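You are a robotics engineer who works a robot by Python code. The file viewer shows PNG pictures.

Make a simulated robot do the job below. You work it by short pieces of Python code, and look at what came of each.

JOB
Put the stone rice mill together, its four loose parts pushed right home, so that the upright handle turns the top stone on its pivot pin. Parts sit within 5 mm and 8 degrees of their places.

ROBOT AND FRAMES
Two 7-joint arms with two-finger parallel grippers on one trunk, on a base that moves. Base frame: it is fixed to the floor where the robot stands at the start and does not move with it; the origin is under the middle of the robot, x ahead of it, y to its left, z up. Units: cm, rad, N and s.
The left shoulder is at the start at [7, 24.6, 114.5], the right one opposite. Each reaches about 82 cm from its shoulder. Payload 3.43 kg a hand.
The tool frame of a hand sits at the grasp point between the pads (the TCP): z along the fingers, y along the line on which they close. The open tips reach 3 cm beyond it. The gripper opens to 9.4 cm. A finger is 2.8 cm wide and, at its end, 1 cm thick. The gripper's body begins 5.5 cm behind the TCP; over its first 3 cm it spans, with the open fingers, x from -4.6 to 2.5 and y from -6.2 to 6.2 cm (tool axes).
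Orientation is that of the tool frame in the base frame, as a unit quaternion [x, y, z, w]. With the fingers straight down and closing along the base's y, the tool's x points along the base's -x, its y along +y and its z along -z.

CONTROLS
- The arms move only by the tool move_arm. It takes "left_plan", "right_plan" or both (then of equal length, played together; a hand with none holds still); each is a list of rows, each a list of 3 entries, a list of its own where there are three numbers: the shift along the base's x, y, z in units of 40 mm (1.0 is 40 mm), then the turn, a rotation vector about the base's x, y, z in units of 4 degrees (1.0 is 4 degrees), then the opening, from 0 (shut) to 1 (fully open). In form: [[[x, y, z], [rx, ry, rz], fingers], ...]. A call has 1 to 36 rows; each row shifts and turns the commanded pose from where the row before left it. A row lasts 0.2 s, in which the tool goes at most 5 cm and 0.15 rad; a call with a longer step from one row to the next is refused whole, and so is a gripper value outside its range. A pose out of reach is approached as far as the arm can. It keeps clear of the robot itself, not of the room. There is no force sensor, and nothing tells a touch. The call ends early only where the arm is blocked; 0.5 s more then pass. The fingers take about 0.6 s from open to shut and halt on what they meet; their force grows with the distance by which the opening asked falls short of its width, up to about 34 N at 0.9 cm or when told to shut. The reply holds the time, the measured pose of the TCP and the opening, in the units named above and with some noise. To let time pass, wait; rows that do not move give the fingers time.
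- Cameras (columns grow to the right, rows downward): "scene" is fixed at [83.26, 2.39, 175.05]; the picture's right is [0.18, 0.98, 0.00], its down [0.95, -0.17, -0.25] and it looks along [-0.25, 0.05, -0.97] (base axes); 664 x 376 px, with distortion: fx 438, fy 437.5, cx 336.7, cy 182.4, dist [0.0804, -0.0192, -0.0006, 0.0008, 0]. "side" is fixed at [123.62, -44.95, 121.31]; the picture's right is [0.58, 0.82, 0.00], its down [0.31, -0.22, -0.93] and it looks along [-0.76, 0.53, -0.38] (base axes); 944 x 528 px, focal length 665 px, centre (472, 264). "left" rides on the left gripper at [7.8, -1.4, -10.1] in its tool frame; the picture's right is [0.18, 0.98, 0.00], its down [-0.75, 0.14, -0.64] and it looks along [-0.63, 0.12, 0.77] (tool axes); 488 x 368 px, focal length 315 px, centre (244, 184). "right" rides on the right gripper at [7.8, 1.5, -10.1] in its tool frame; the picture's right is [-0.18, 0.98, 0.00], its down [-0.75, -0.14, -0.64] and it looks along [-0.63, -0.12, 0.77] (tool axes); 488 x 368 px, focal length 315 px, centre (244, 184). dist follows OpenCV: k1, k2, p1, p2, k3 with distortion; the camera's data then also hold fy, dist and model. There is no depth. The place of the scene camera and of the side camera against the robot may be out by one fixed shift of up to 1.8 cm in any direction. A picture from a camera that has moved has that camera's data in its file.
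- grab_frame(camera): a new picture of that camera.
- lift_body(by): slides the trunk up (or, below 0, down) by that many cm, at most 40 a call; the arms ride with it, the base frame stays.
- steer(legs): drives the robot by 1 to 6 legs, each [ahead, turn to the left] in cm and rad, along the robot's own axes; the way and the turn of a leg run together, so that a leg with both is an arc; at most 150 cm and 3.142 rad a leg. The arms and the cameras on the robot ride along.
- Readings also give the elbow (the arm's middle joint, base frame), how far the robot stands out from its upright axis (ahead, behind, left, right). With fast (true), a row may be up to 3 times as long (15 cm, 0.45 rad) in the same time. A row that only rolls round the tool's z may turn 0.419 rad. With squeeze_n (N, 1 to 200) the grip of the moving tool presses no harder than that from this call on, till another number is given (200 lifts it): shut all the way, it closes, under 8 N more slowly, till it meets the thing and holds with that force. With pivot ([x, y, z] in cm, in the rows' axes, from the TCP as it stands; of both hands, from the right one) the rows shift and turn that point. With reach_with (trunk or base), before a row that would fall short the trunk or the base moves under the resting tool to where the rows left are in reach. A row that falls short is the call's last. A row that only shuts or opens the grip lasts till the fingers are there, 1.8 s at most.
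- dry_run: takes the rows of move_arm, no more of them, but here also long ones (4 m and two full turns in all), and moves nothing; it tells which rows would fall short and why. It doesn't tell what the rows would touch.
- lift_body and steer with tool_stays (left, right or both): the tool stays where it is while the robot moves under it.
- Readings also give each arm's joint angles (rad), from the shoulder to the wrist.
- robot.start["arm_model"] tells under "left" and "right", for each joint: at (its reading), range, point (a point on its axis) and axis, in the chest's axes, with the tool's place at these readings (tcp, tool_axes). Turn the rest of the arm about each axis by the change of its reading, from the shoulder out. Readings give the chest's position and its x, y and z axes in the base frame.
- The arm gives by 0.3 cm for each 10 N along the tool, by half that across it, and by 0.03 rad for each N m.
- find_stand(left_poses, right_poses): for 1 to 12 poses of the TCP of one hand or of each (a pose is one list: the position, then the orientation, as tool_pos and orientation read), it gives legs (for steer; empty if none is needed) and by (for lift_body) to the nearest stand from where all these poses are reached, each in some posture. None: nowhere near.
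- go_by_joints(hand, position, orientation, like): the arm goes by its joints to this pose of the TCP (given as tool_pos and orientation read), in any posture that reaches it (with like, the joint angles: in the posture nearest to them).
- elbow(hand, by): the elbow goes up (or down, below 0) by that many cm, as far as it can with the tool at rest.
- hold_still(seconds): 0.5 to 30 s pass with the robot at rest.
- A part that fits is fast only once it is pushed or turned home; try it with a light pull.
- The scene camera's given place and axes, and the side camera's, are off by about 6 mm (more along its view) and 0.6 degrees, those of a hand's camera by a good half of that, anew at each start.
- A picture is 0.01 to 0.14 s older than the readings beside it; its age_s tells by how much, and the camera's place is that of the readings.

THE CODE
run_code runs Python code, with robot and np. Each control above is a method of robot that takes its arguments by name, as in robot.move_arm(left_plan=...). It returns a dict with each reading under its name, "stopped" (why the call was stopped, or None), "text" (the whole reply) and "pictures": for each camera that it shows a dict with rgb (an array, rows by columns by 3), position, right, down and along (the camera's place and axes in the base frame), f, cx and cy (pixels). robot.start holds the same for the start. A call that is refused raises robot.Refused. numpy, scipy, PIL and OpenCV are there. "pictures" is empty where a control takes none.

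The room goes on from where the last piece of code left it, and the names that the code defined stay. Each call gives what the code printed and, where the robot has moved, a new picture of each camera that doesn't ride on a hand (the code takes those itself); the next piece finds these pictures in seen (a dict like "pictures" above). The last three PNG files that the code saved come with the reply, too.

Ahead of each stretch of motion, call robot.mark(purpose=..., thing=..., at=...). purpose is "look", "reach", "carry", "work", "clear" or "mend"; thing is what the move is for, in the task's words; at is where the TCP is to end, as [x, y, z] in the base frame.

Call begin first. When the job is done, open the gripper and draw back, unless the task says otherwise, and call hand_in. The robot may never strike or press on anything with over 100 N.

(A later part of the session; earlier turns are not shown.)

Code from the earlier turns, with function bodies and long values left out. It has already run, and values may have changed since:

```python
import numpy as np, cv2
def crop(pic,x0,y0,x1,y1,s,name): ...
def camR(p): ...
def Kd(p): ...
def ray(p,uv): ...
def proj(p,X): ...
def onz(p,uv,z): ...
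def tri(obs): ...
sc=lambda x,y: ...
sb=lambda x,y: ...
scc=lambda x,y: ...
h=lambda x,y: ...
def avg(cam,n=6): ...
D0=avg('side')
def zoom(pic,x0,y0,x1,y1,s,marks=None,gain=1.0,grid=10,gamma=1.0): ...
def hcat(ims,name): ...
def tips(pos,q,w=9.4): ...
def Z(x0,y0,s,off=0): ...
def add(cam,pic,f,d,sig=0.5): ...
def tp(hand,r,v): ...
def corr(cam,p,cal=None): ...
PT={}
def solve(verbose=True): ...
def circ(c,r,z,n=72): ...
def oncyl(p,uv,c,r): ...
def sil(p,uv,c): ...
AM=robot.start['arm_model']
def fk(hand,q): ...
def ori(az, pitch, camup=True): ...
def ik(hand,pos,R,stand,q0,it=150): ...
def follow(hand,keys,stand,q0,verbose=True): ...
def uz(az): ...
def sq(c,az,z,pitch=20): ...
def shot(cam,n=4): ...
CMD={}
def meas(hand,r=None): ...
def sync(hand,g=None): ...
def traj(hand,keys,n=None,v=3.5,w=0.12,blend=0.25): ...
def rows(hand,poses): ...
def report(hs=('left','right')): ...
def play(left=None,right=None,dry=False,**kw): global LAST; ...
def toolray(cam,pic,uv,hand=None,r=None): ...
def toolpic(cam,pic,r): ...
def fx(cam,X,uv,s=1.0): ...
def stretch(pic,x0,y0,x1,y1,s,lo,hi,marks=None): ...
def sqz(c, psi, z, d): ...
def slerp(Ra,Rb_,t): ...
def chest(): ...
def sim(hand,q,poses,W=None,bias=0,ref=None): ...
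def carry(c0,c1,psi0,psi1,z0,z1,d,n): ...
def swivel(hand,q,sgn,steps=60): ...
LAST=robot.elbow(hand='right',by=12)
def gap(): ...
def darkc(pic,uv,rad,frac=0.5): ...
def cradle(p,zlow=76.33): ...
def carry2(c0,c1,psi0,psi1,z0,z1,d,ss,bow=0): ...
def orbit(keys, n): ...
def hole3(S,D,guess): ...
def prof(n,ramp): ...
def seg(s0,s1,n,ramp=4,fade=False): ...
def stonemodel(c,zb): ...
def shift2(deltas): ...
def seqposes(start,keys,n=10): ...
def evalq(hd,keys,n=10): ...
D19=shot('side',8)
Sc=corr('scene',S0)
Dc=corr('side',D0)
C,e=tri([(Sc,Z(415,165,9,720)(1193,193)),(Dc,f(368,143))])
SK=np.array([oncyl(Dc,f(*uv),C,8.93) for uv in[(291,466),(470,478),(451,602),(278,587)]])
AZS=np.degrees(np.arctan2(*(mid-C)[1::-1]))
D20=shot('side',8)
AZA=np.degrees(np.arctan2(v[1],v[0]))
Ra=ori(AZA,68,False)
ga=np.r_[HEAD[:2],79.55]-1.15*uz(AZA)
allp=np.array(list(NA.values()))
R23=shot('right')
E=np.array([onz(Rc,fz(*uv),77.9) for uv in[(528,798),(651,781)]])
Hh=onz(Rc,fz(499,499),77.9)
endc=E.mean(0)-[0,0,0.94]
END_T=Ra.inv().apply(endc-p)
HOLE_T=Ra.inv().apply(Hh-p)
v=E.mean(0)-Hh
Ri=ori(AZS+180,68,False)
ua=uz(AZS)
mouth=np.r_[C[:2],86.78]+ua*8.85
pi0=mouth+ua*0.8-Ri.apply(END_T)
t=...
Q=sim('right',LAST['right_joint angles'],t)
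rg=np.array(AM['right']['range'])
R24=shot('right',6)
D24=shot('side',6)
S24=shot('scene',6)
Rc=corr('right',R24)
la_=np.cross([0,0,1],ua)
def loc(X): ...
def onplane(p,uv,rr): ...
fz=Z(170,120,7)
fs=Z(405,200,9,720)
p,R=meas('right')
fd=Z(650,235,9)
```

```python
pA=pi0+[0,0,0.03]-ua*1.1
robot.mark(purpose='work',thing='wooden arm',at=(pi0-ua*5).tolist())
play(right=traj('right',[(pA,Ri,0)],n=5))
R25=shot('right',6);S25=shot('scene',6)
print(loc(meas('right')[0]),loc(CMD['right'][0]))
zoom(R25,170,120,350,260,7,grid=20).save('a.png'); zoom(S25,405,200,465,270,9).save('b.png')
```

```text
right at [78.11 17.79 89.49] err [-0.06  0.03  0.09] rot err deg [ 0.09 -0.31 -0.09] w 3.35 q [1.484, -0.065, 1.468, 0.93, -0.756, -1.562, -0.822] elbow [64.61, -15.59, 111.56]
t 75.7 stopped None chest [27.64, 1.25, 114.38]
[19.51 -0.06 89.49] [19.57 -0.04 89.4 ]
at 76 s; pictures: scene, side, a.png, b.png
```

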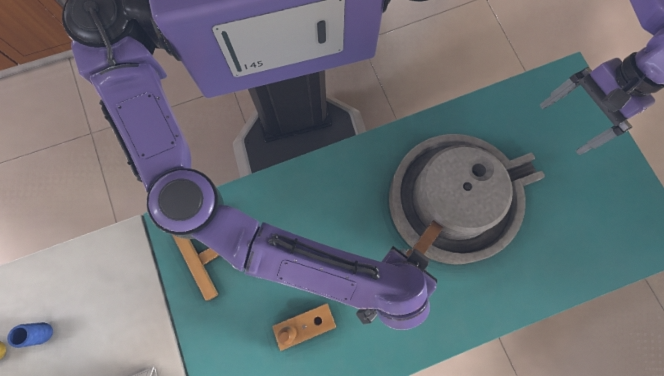

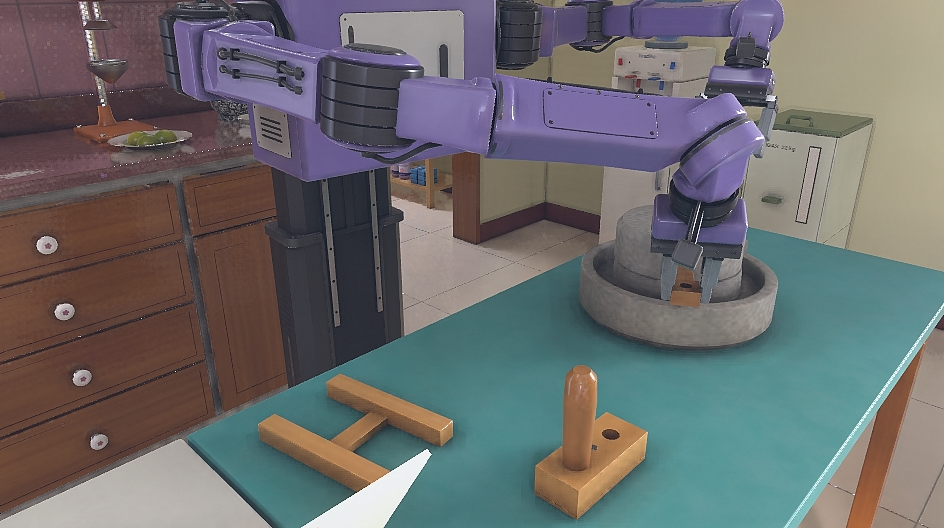

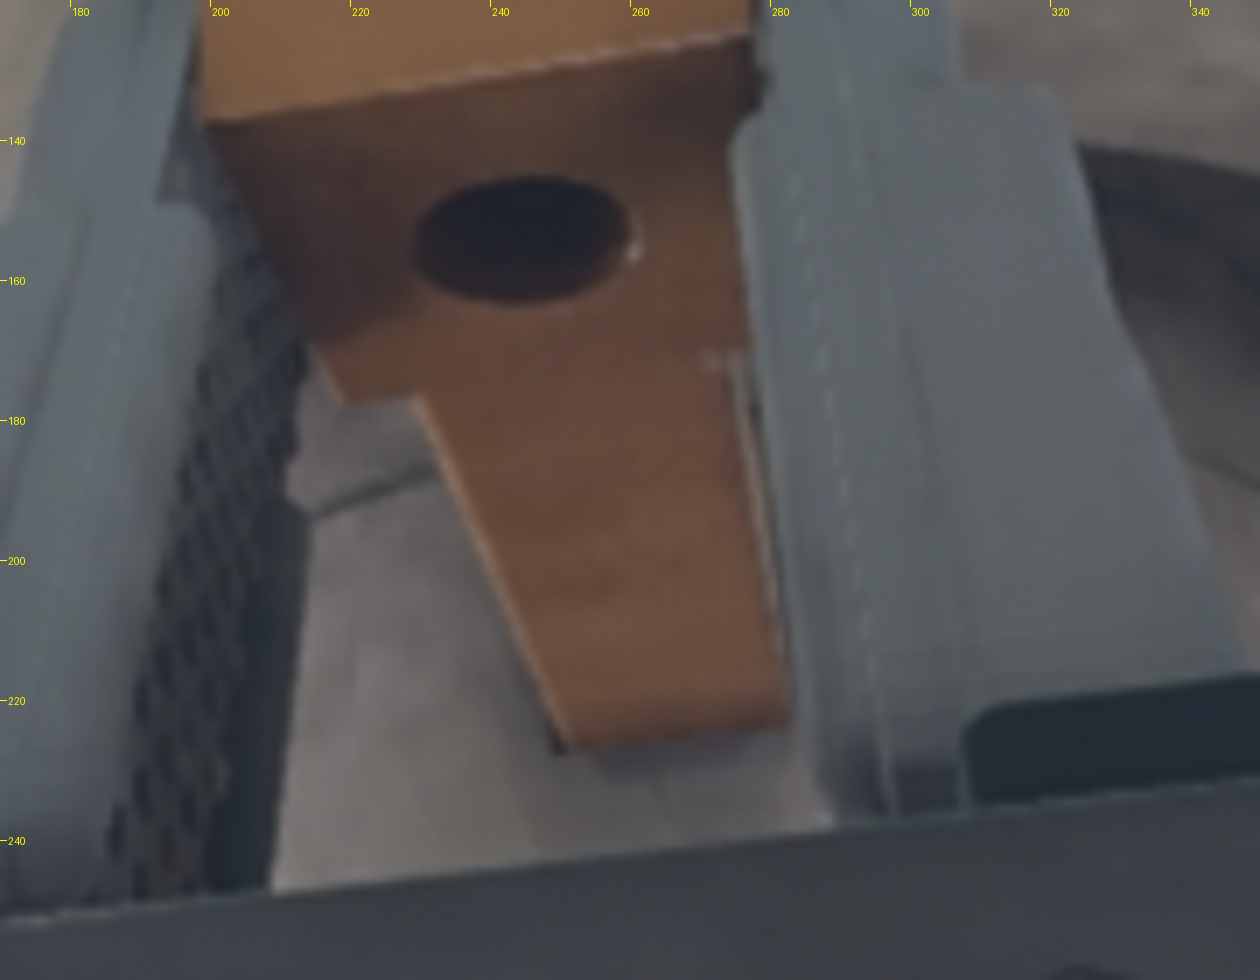

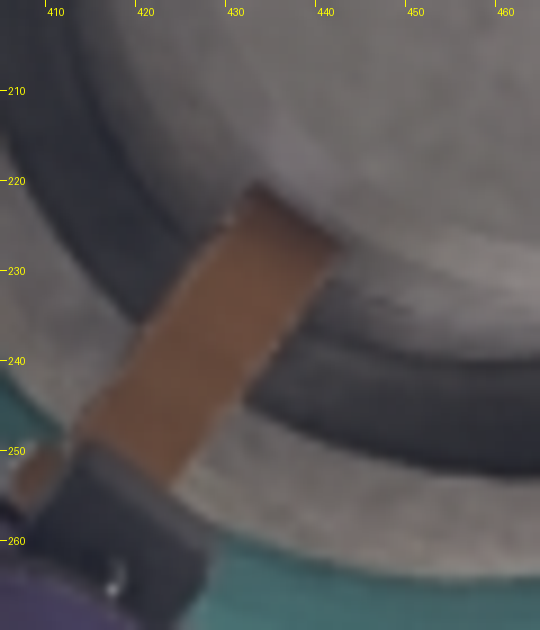

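```python
def sockpts(dep): return np.array([np.r_[C[:2],z]+ua*(8.85-dep)+la_*l for z in(85.8,) for l in(-1.25,0,1.25)])
hcat([stretch(D20,668,253,696,276,24,35,75),stretch(D20,668,253,696,276,24,35,75,proj(Dc,np.vstack([sockpts(d) for d in range(0,7)])))],'a.png')
hcat([stretch(D0,296,436,332,468,20,35,110)],'b.png')
print(np.mean([D19['rgb'][255:274,676:686].mean((1,2)),D20['rgb'][255:274,676:686].mean((1,2))],0))
```

```text
[131.13 146.25  89.53  43.65  53.5   53.42  51.2   52.07  52.3   51.87  53.    55.    56.43  57.85  56.83  45.5  117.15 134.37 125.45]
at 76 s; pictures: a.png, b.png
```

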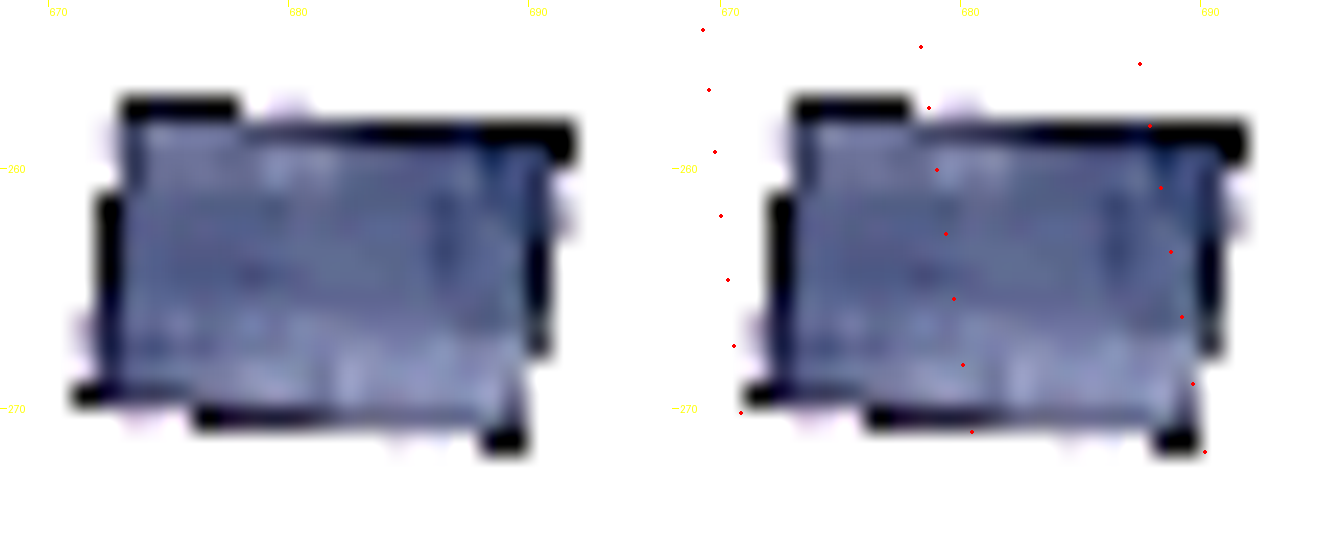

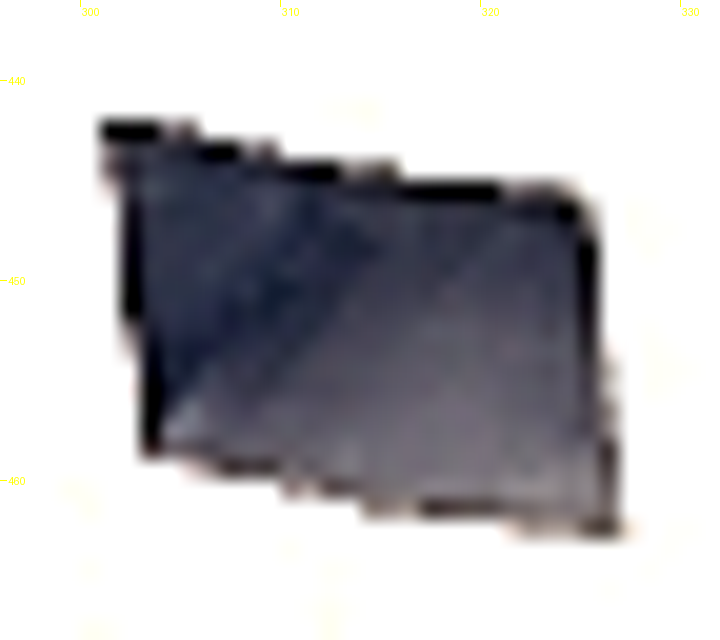

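```python
pB=pA-ua*3.35+[0,0,-0.02]
robot.mark(purpose='work',thing='wooden arm',at=pB.tolist())
play(right=traj('right',[(pB,Ri,0)],n=9))
R26=shot('right',6);S26=shot('scene',6)
print(loc(meas('right')[0]),loc(CMD['right'][0]))
zoom(R26,170,120,350,260,7,grid=20).save('a.png'); zoom(S26,405,170,495,270,8).save('b.png')
```

```text
right at [75.84 20.31 89.42] err [-0.1   0.05  0.04] rot err deg [ 0.09 -0.31 -0.09] w 3.35 q [1.492, -0.117, 1.447, 0.942, -0.763, -1.524, -0.778] elbow [64.56, -14.07, 111.47]
t 77.8 stopped None chest [27.64, 1.25, 114.38]
[16.12 -0.08 89.42] [16.22 -0.04 89.38]
at 78 s; pictures: scene, side, a.png, b.png
```

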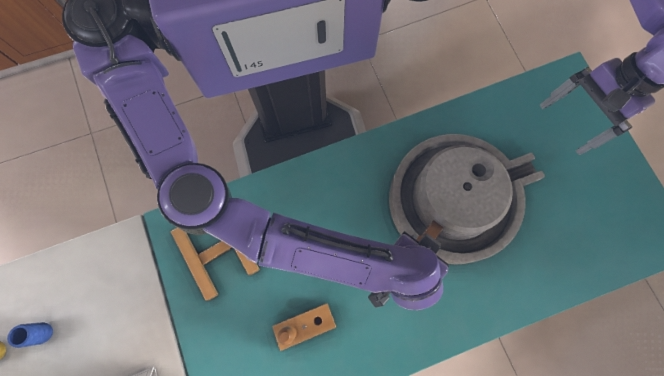

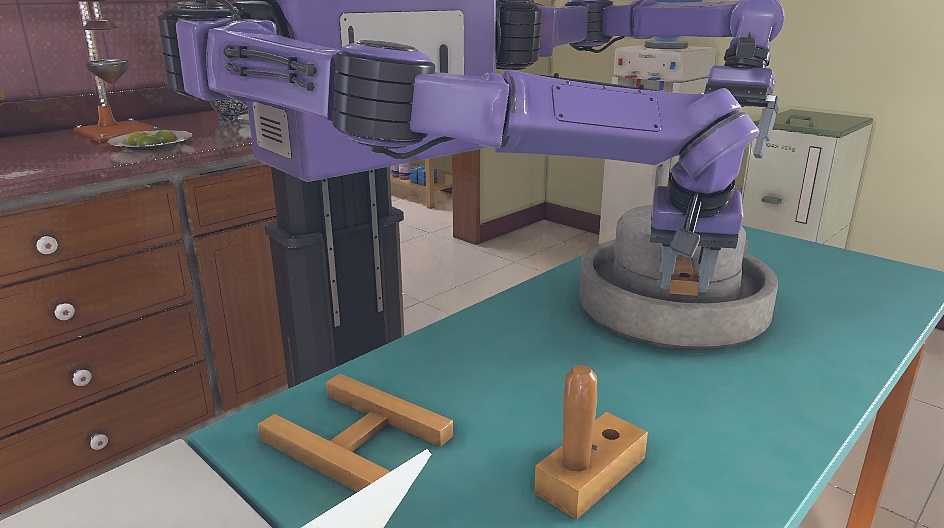

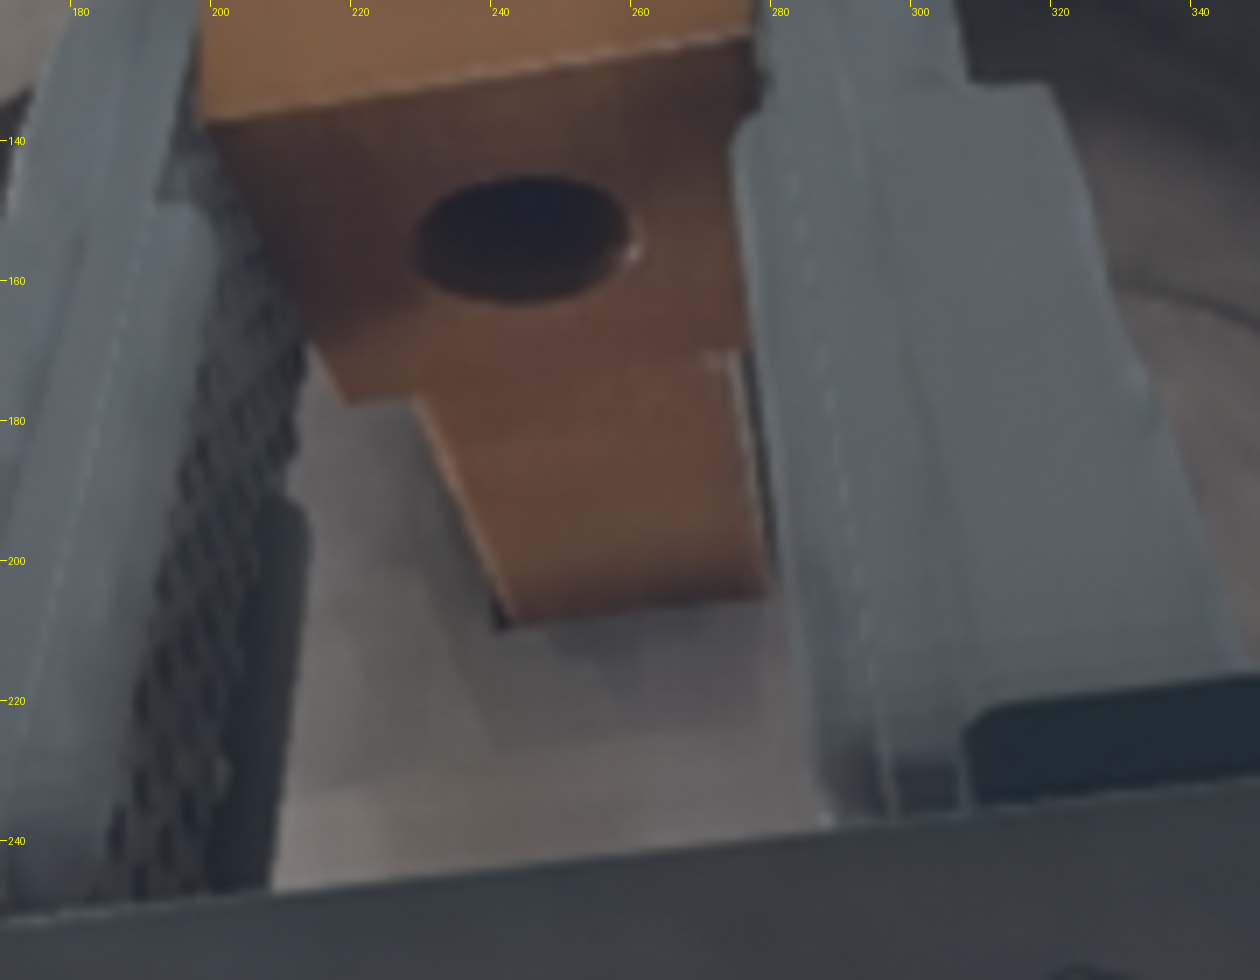

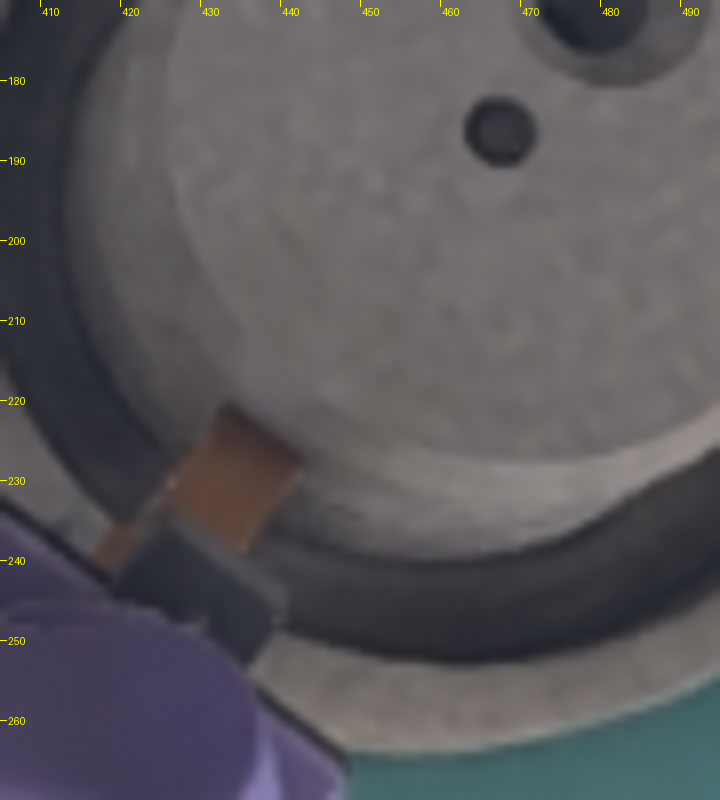

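```python
pC=pB-ua*0.95+[0,0,-0.02]
robot.mark(purpose='work',thing='wooden arm',at=pC.tolist())
play(right=traj('right',[(pC,Ri,0)],n=5))
R27=shot('right',6);S27=shot('scene',6)
print(loc(meas('right')[0]),loc(CMD['right'][0]))
zoom(R27,170,120,350,260,7,grid=20).save('a.png'); zoom(S27,405,170,495,270,8).save('b.png')
```

```text
right at [75.23 21.04 89.38] err [-0.08  0.07  0.02] rot err deg [ 0.09 -0.31 -0.09] w 3.35 q [1.475, -0.131, 1.471, 0.944, -0.792, -1.531, -0.756] elbow [64.11, -13.51, 111.49]
t 79.3 stopped None chest [27.64, 1.26, 114.39]
[15.17 -0.05 89.38] [15.27 -0.04 89.36]
at 79 s; pictures: scene, side, a.png, b.png
```

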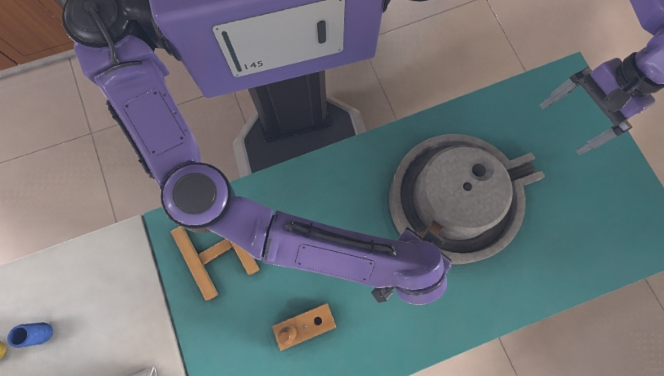

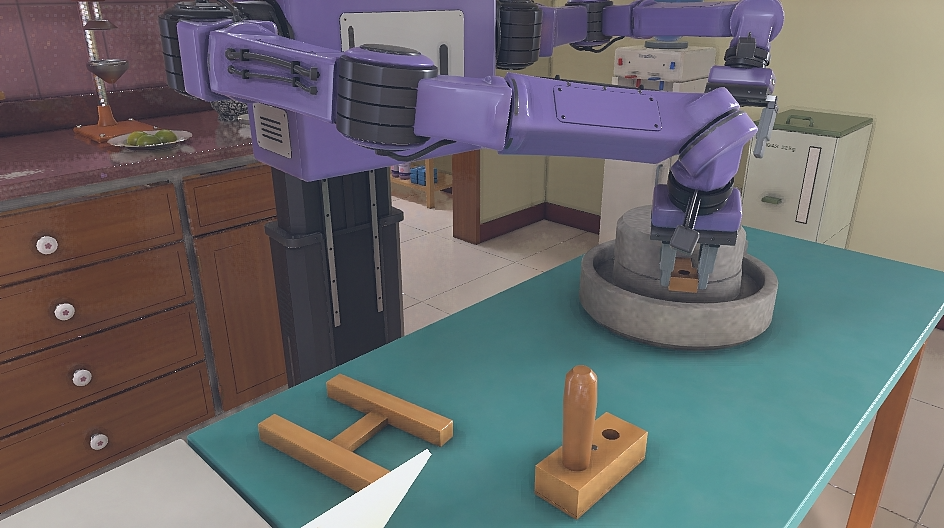

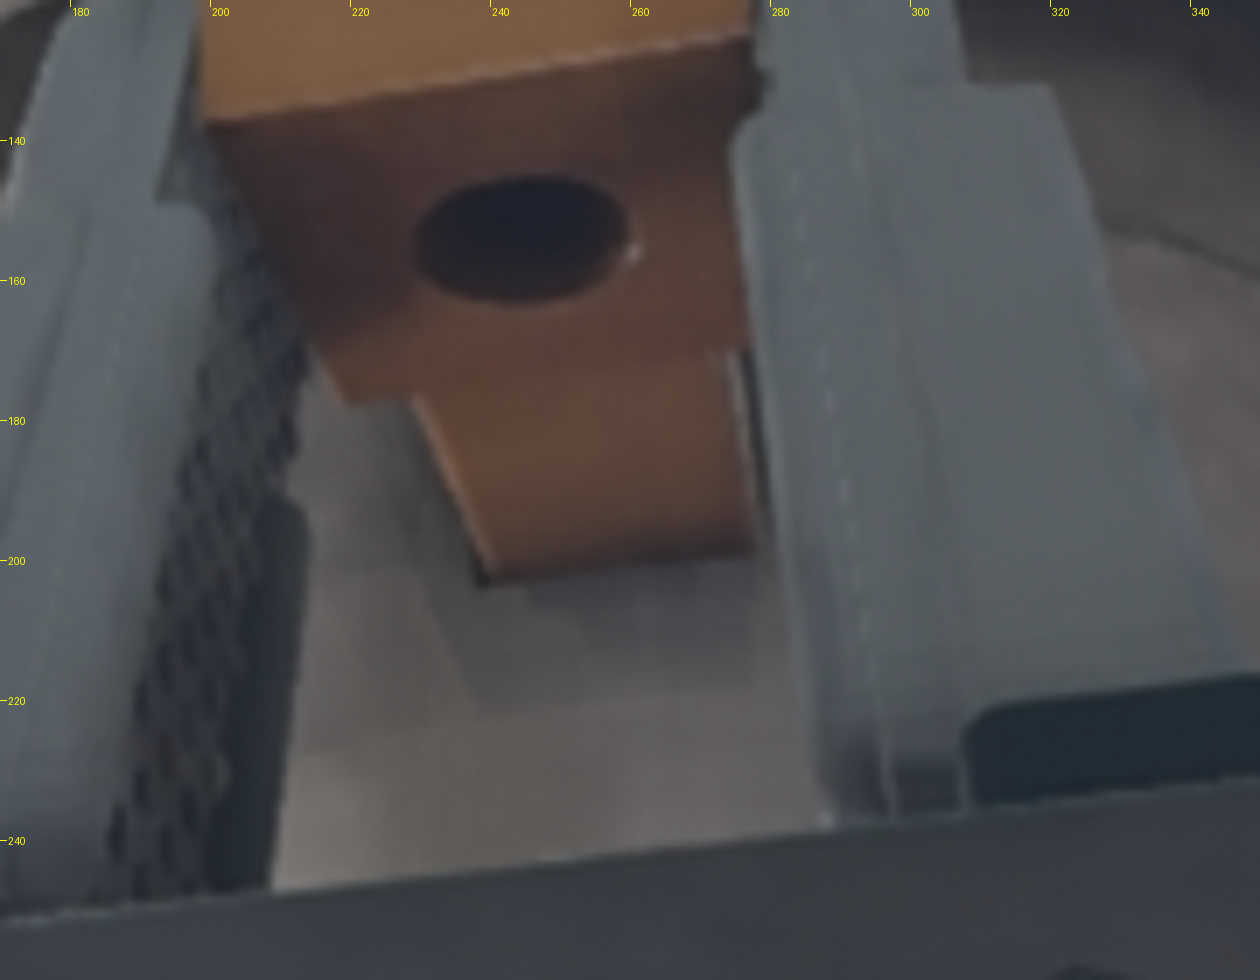

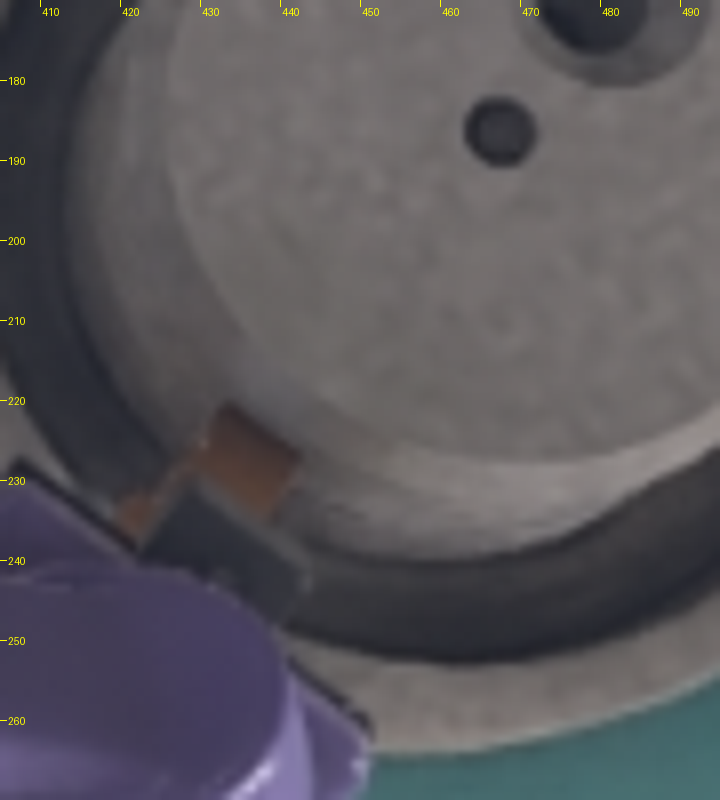

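```python
pD=pC-ua*1.0
robot.mark(purpose='work',thing='wooden arm',at=pD.tolist())
play(right=traj('right',[(pD,Ri,0)],n=5))
R28=shot('right',6);S28=shot('scene',6)
print(loc(meas('right')[0]),loc(CMD['right'][0]))
zoom(R28,170,100,350,240,7,grid=20).save('a.png'); zoom(S28,405,170,495,270,8).save('b.png')
```

```text
right at [75.16 21.22 89.44] err [ 0.52 -0.5   0.08] rot err deg [-0.17 -0.56 -0.19] w 3.35 q [1.482, -0.145, 1.463, 0.939, -0.792, -1.531, -0.745] elbow [63.84, -13.45, 111.56]
t 80.6 stopped None chest [27.63, 1.02, 114.51]
[14.99  0.02 89.44] [14.27 -0.04 89.36]
at 81 s; pictures: scene, side, a.png, b.png
```

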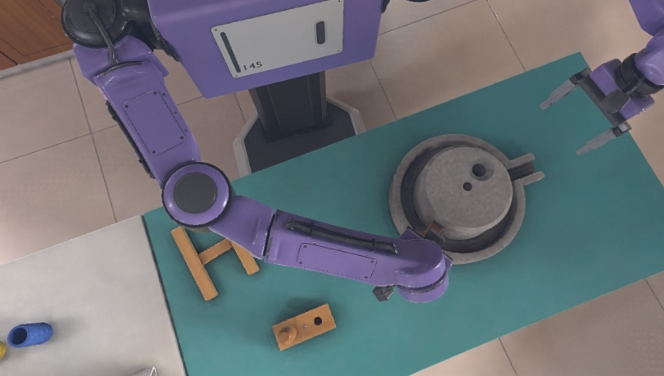

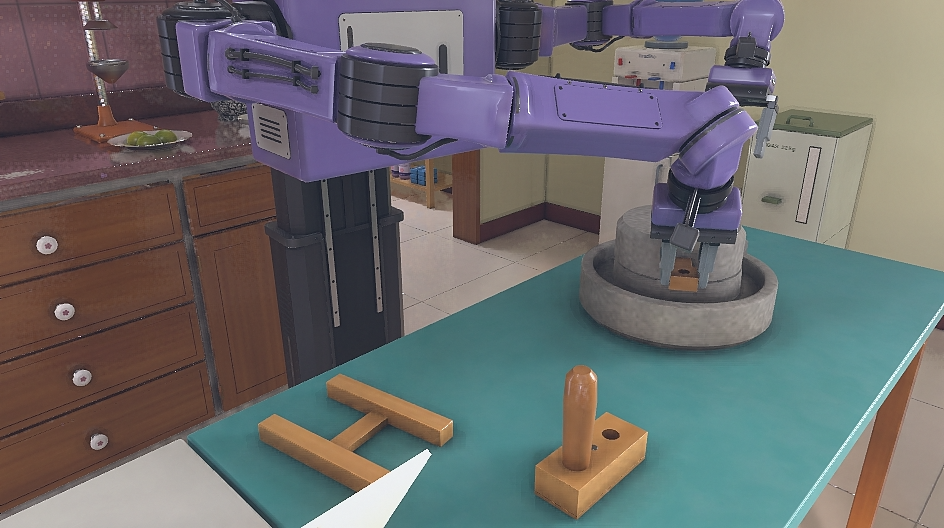

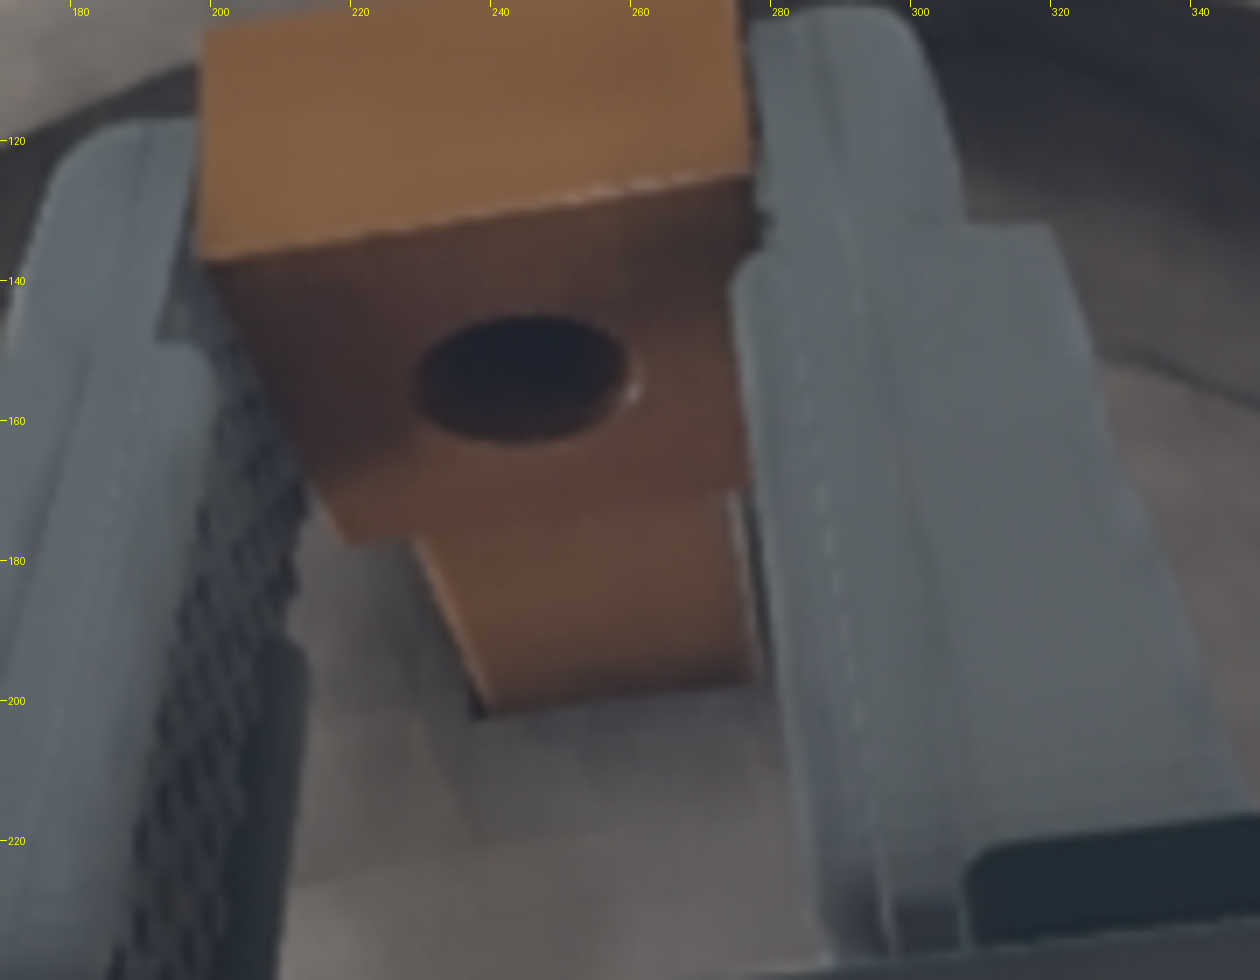

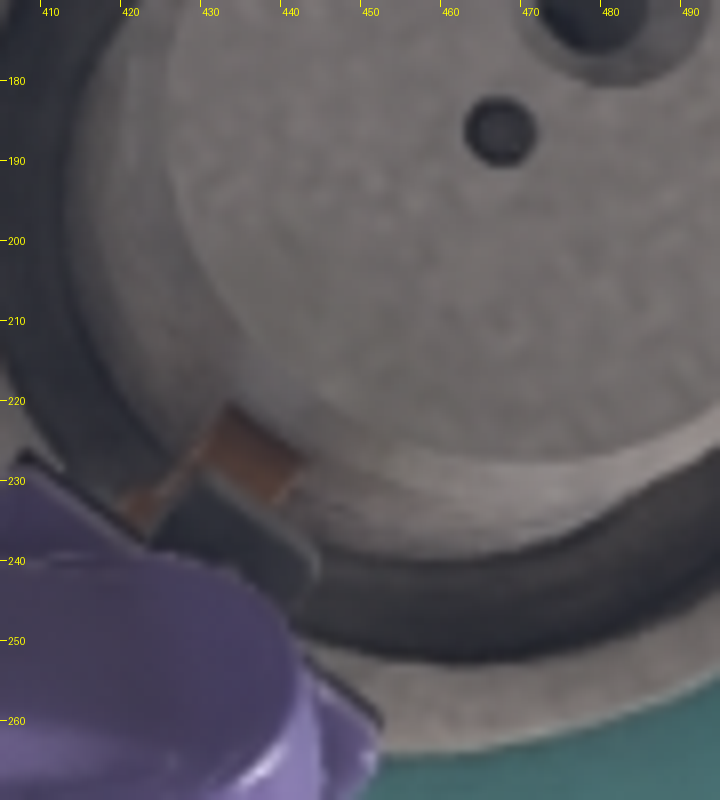

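```python
pE=pD+ua*(15.42-14.27)
robot.mark(purpose='work',thing='wooden arm',at=pE.tolist())
play(right=traj('right',[(pE,Ri,0)],n=3))
R29=shot('right',6)
print(loc(meas('right')[0]),loc(CMD['right'][0]))
hcat([zoom(R28,225,165,295,215,9,grid=10),zoom(R29,225,165,295,215,9,grid=10)],'a.png')
```

```text
right at [75.47 21.   89.4 ] err [0.06 0.14 0.04] rot err deg [ 0.08 -0.28 -0.23] w 3.35 q [1.482, -0.126, 1.463, 0.949, -0.784, -1.525, -0.757] elbow [64.13, -13.38, 111.6]
t 81.7 stopped None chest [27.61, 1.26, 114.44]
[15.36  0.11 89.4 ] [15.42 -0.04 89.36]
at 82 s; pictures: scene, side, a.png
```

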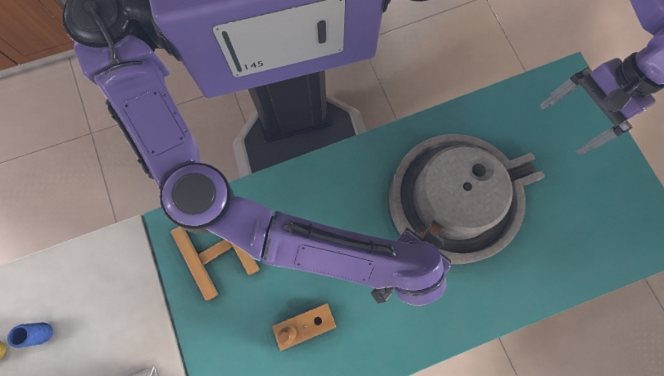

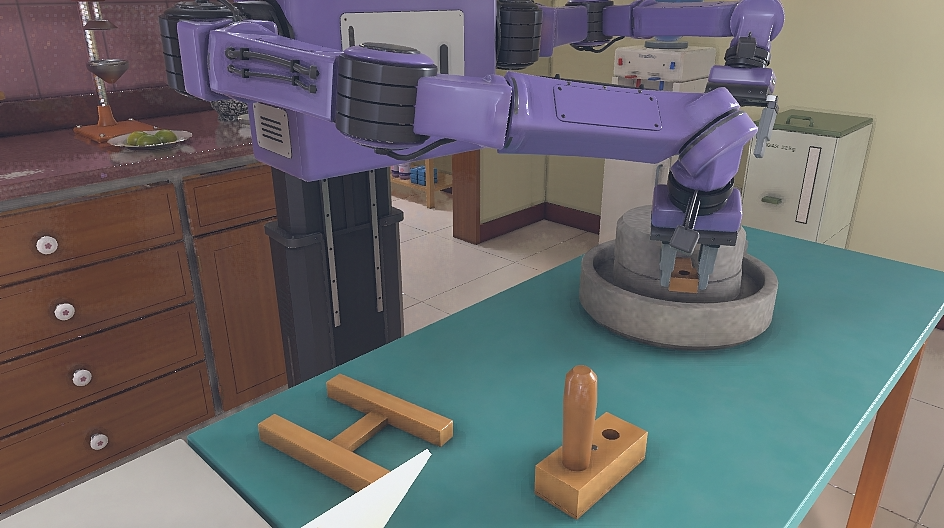

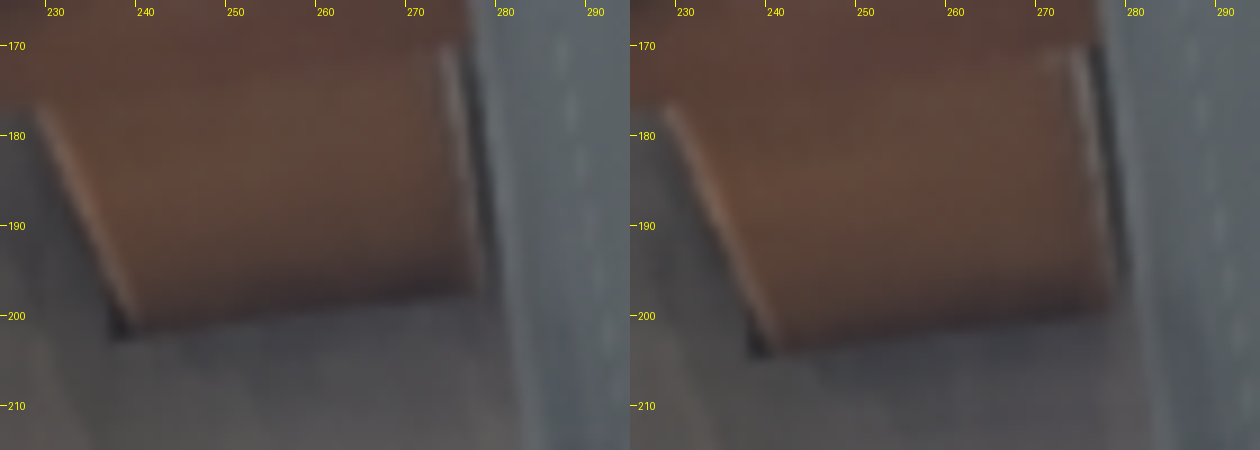

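```python
HN=PT['handle'].copy(); print(HN)
Rh=ori(40,78,False); gh=np.r_[HN[:2],87.3]-0.15*uz(40)
def rpos(r): return pE+ua*(r-15.42)
# model check of the rest of the job
save=list(CMD['right'])
hole=np.r_[C[:2],87.7]+ua*13.7
Rh2=ori(50,78,False)
ps=evalq('right',[(rpos(17)+[0,0,5],Ri),([84,3,96],ori(80,75,False)),(gh+[0,0,6.5],Rh),(gh,Rh),(gh+[0,0,6],Rh),(hole+[0,0,12.5],Rh2),(hole+[0,0,7.5],Rh2)])
robot.mark(purpose='work',thing='wooden arm',at=rpos(14.4).tolist())
play(right=[(rpos(r),Ri,0) for r in(15.2,14.85,14.55,14.4,14.4)])
print(loc(meas('right')[0]),loc(CMD['right'][0]))
R30=shot('right',6)
hcat([zoom(R28,225,165,295,215,9,grid=10),zoom(R30,225,165,295,215,9,grid=10)],'a.png')
```

```text
[86.26 -7.17 89.63]
   right 0 [ 1.56 -0.08  1.5   0.98 -0.7  -1.63 -0.72] margin 0.28 minq6 1.54 err 0.0 elbow [ 64.72 -14.85 113.96]
   right 1 [ 1.78  0.42  1.29  1.44 -0.88 -1.37  0.03] margin 0.39 minq6 1.37 err 0.0 elbow [ 64.59 -29.4  119.32]
   right 2 [ 1.9   0.6   1.08  1.58 -1.   -1.26  0.64] margin 0.84 minq6 1.26 err 0.0 elbow [ 62.33 -34.62 121.34]
   right 3 [ 1.78  0.57  1.04  1.54 -1.13 -1.13  0.62] margin 0.93 minq6 1.13 err 0.0 elbow [ 63.28 -33.83 118.43]
   right 4 [ 1.89  0.6   1.08  1.58 -1.01 -1.25  0.64] margin 0.93 minq6 1.15 err 0.0 elbow [ 62.41 -34.58 121.13]
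   right 5 [ 1.95 -0.17  1.26  1.21 -0.79 -1.41  0.92] margin 0.23 minq6 1.26 err 0.0 elbow [ 62.35 -12.69 123.92]
   right 6 [ 1.87 -0.19  1.2   1.22 -0.88 -1.31  0.91] margin 0.21 minq6 1.31 err 0.0 elbow [ 62.9  -12.27 121.7 ]
right at [75.15 21.11 89.6 ] err [ 0.42 -0.51  0.24] rot err deg [-0.15 -0.42 -0.44] w 3.35 q [1.487, -0.141, 1.456, 0.941, -0.782, -1.525, -0.749] elbow [64.11, -13.22, 111.75]
t 83.0 stopped None chest [27.79, 1.2, 114.42]
[15.06 -0.06 89.6 ] [14.4  -0.04 89.36]
at 83 s; pictures: scene, side, a.png
```

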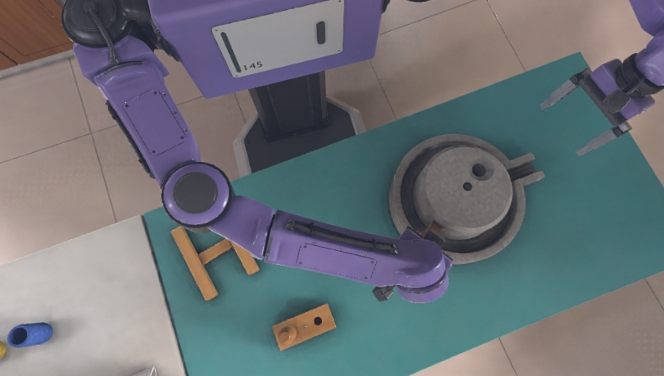

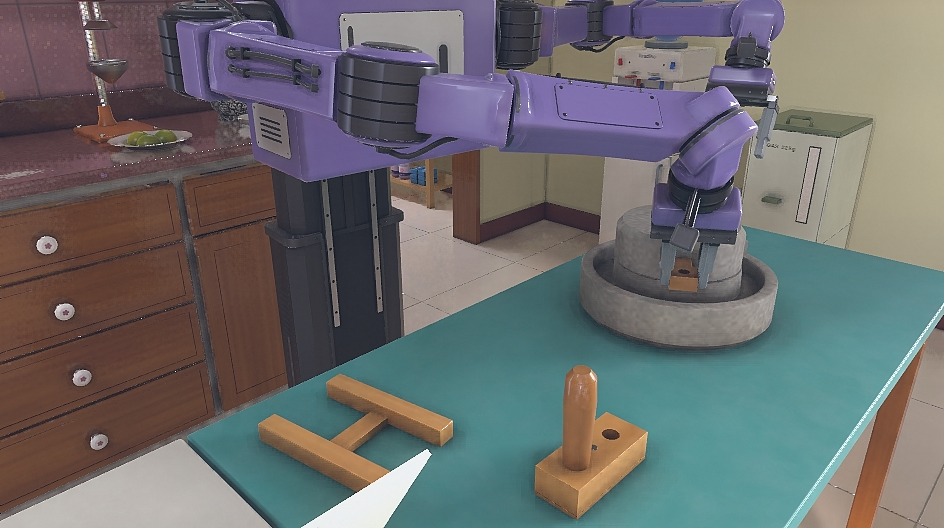

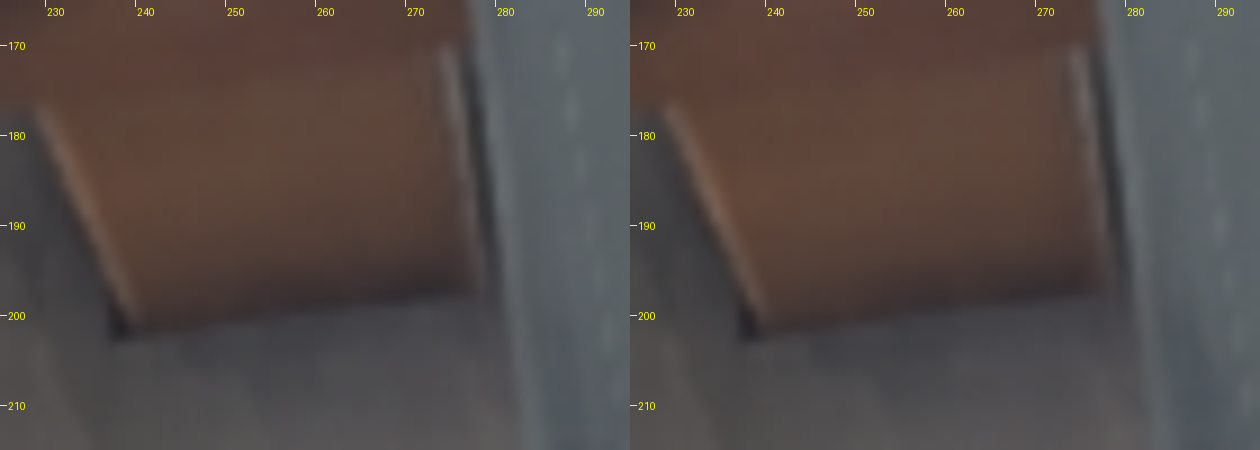

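```python
robot.mark(purpose='clear',thing='wooden arm',at=(rpos(16.3)+[0,0,4]).tolist())
play(right=[(rpos(14.88),Ri,0),(rpos(14.88),Ri,0.6),(rpos(15.1)+[0,0,0.7],Ri,0.6),(rpos(15.6)+[0,0,2.2],Ri,0.6),(rpos(16.3)+[0,0,4],Ri,0.6)])
robot.mark(purpose='reach',thing='upright handle',at=gh.tolist())
t=traj('right',[(np.array([84,3,96.5]),ori(75,75,False),0.6),(gh+[0,0,6.5],Rh,0.6)],n=16)
play(right=t)
R31=shot('right',6);D31=shot('side',8);S31=shot('scene',8)
allp=np.array([PT[n] for n in('handle','screw','k_mm','k_pm','k_pp')])
zoom(R31,100,0,400,260,4,proj(corr('right',R31),allp),grid=20).save('a.png')
hcat([zoom(D31,650,235,730,315,9),zoom(S31,405,200,465,270,9)],'b.png')
```

```text
right at [76.01 20.15 93.44] err [ 0.02 -0.05  0.08] rot err deg [-0.11 -0.22 -0.05] w 5.66 q [1.538, -0.103, 1.508, 0.967, -0.73, -1.613, -0.712] elbow [64.34, -14.61, 113.09]
t 84.8 stopped None chest [27.58, 1.18, 114.34]
right at [86.04 -7.21 93.86] err [-0.11  0.06  0.06] rot err deg [-0.02 -0.23  0.1 ] w 5.66 q [1.895, 0.595, 1.086, 1.581, -1.007, -1.272, 0.644] elbow [62.43, -35.04, 121.52]
t 88.3 stopped None chest [27.64, 1.12, 114.58]
at 88 s; pictures: scene, side, a.png, b.png
```

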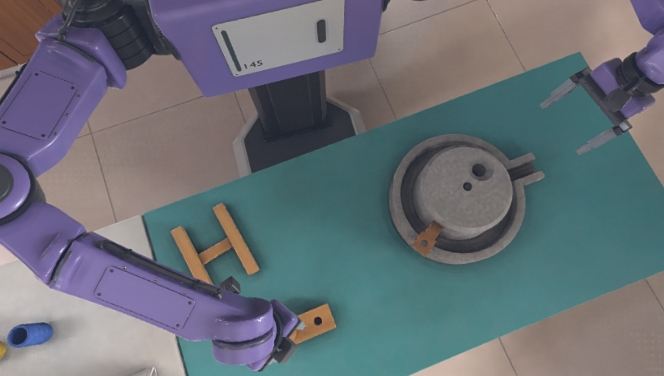

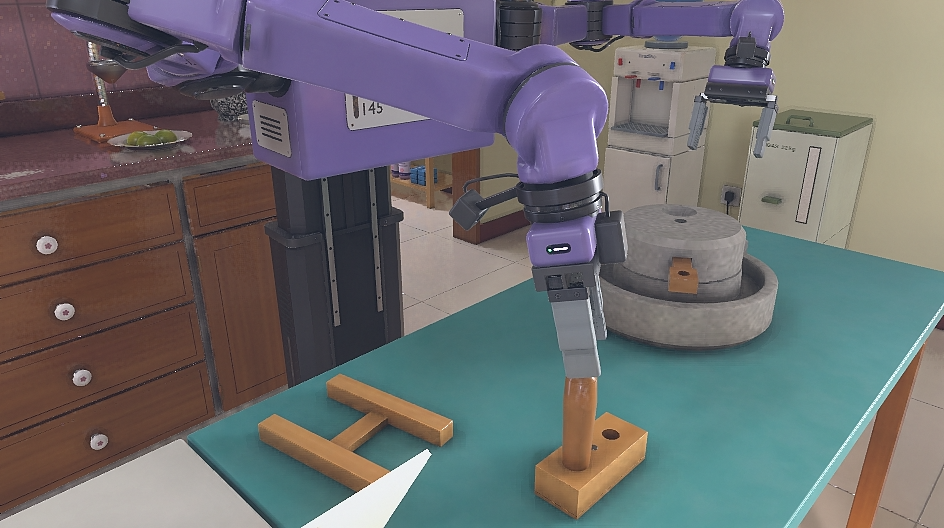

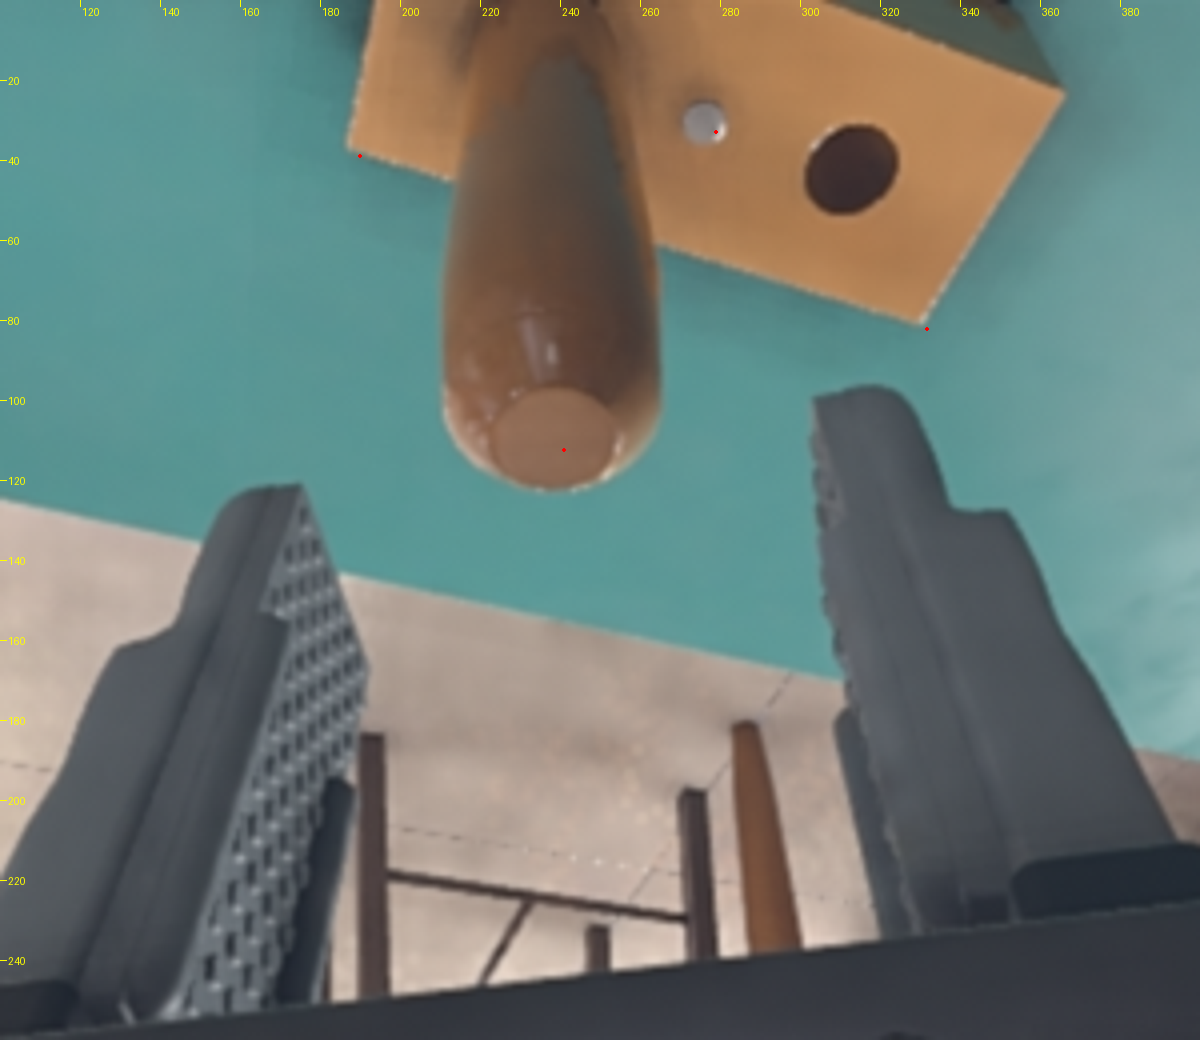

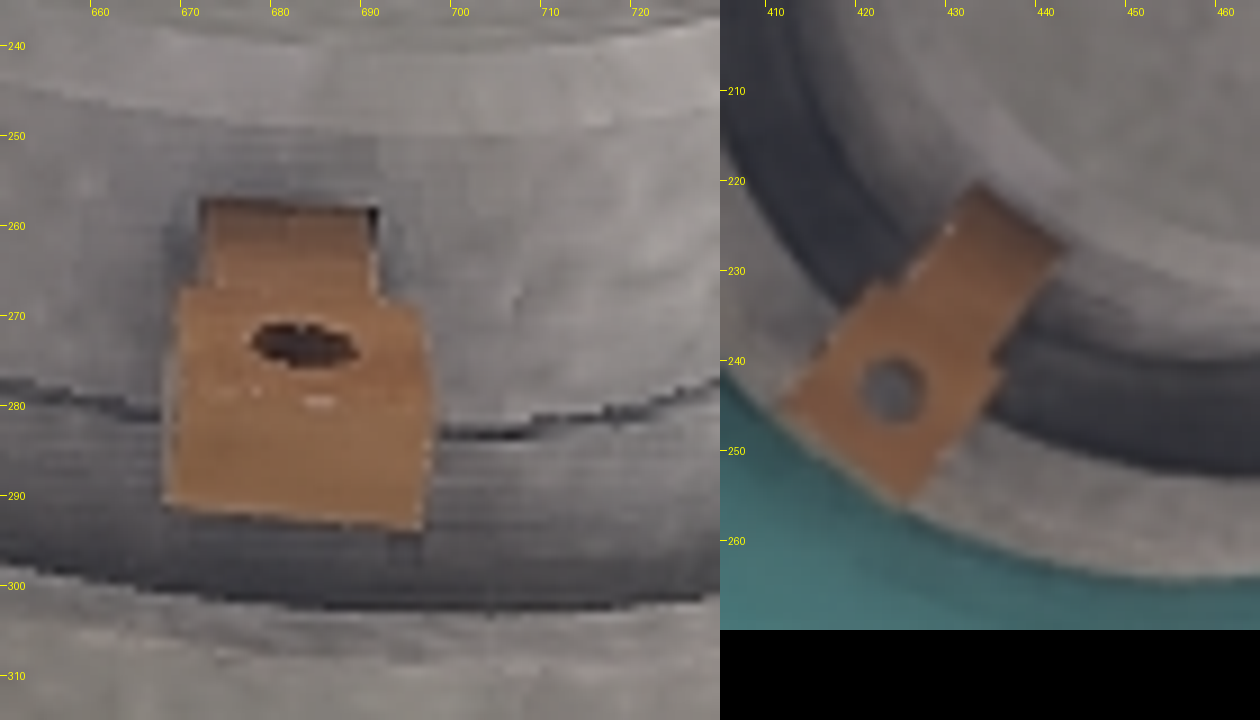

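```python
AH,e=tri([(Sc,Z(405,200,9,720)(893,390)),(Dc,Z(650,235,9)(305,346))]); print('arm hole',AH,e,loc(AH))
X=onz(corr('right',R31),Z(100,0,4)(554,440),89.63); print('handle top by hand camera',X)
gh=np.r_[(X[:2]+HN[:2])/2,87.3]-0.15*uz(40)+[0.06,-0.03,-0.03]
robot.mark(purpose='reach',thing='upright handle',at=gh.tolist())
t=traj('right',[(gh,Rh,0.55)],n=7)
play(right=t+[(gh,Rh,0.0)])
R32=shot('right',6);r32=LAST;D32=shot('side')
zoom(R32,100,0,400,260,4,grid=20).save('a.png'); zoom(D32,525,300,665,525,4).save('b.png')
```

```text
arm hole [74.31 22.06 87.51] [0.03, 0.03] [13.8  -0.06 87.51]
handle top by hand camera [86.19 -7.35 89.63]
right at [86.17 -7.27 87.37] err [0.   0.12 0.1 ] rot err deg [-0.24  0.05  0.1 ] w 2.94 q [1.78, 0.564, 1.045, 1.541, -1.124, -1.143, 0.618] elbow [63.2, -33.96, 118.11]
t 91.2 stopped None chest [27.53, 1.16, 114.38]
at 91 s; pictures: scene, side, a.png, b.png
```

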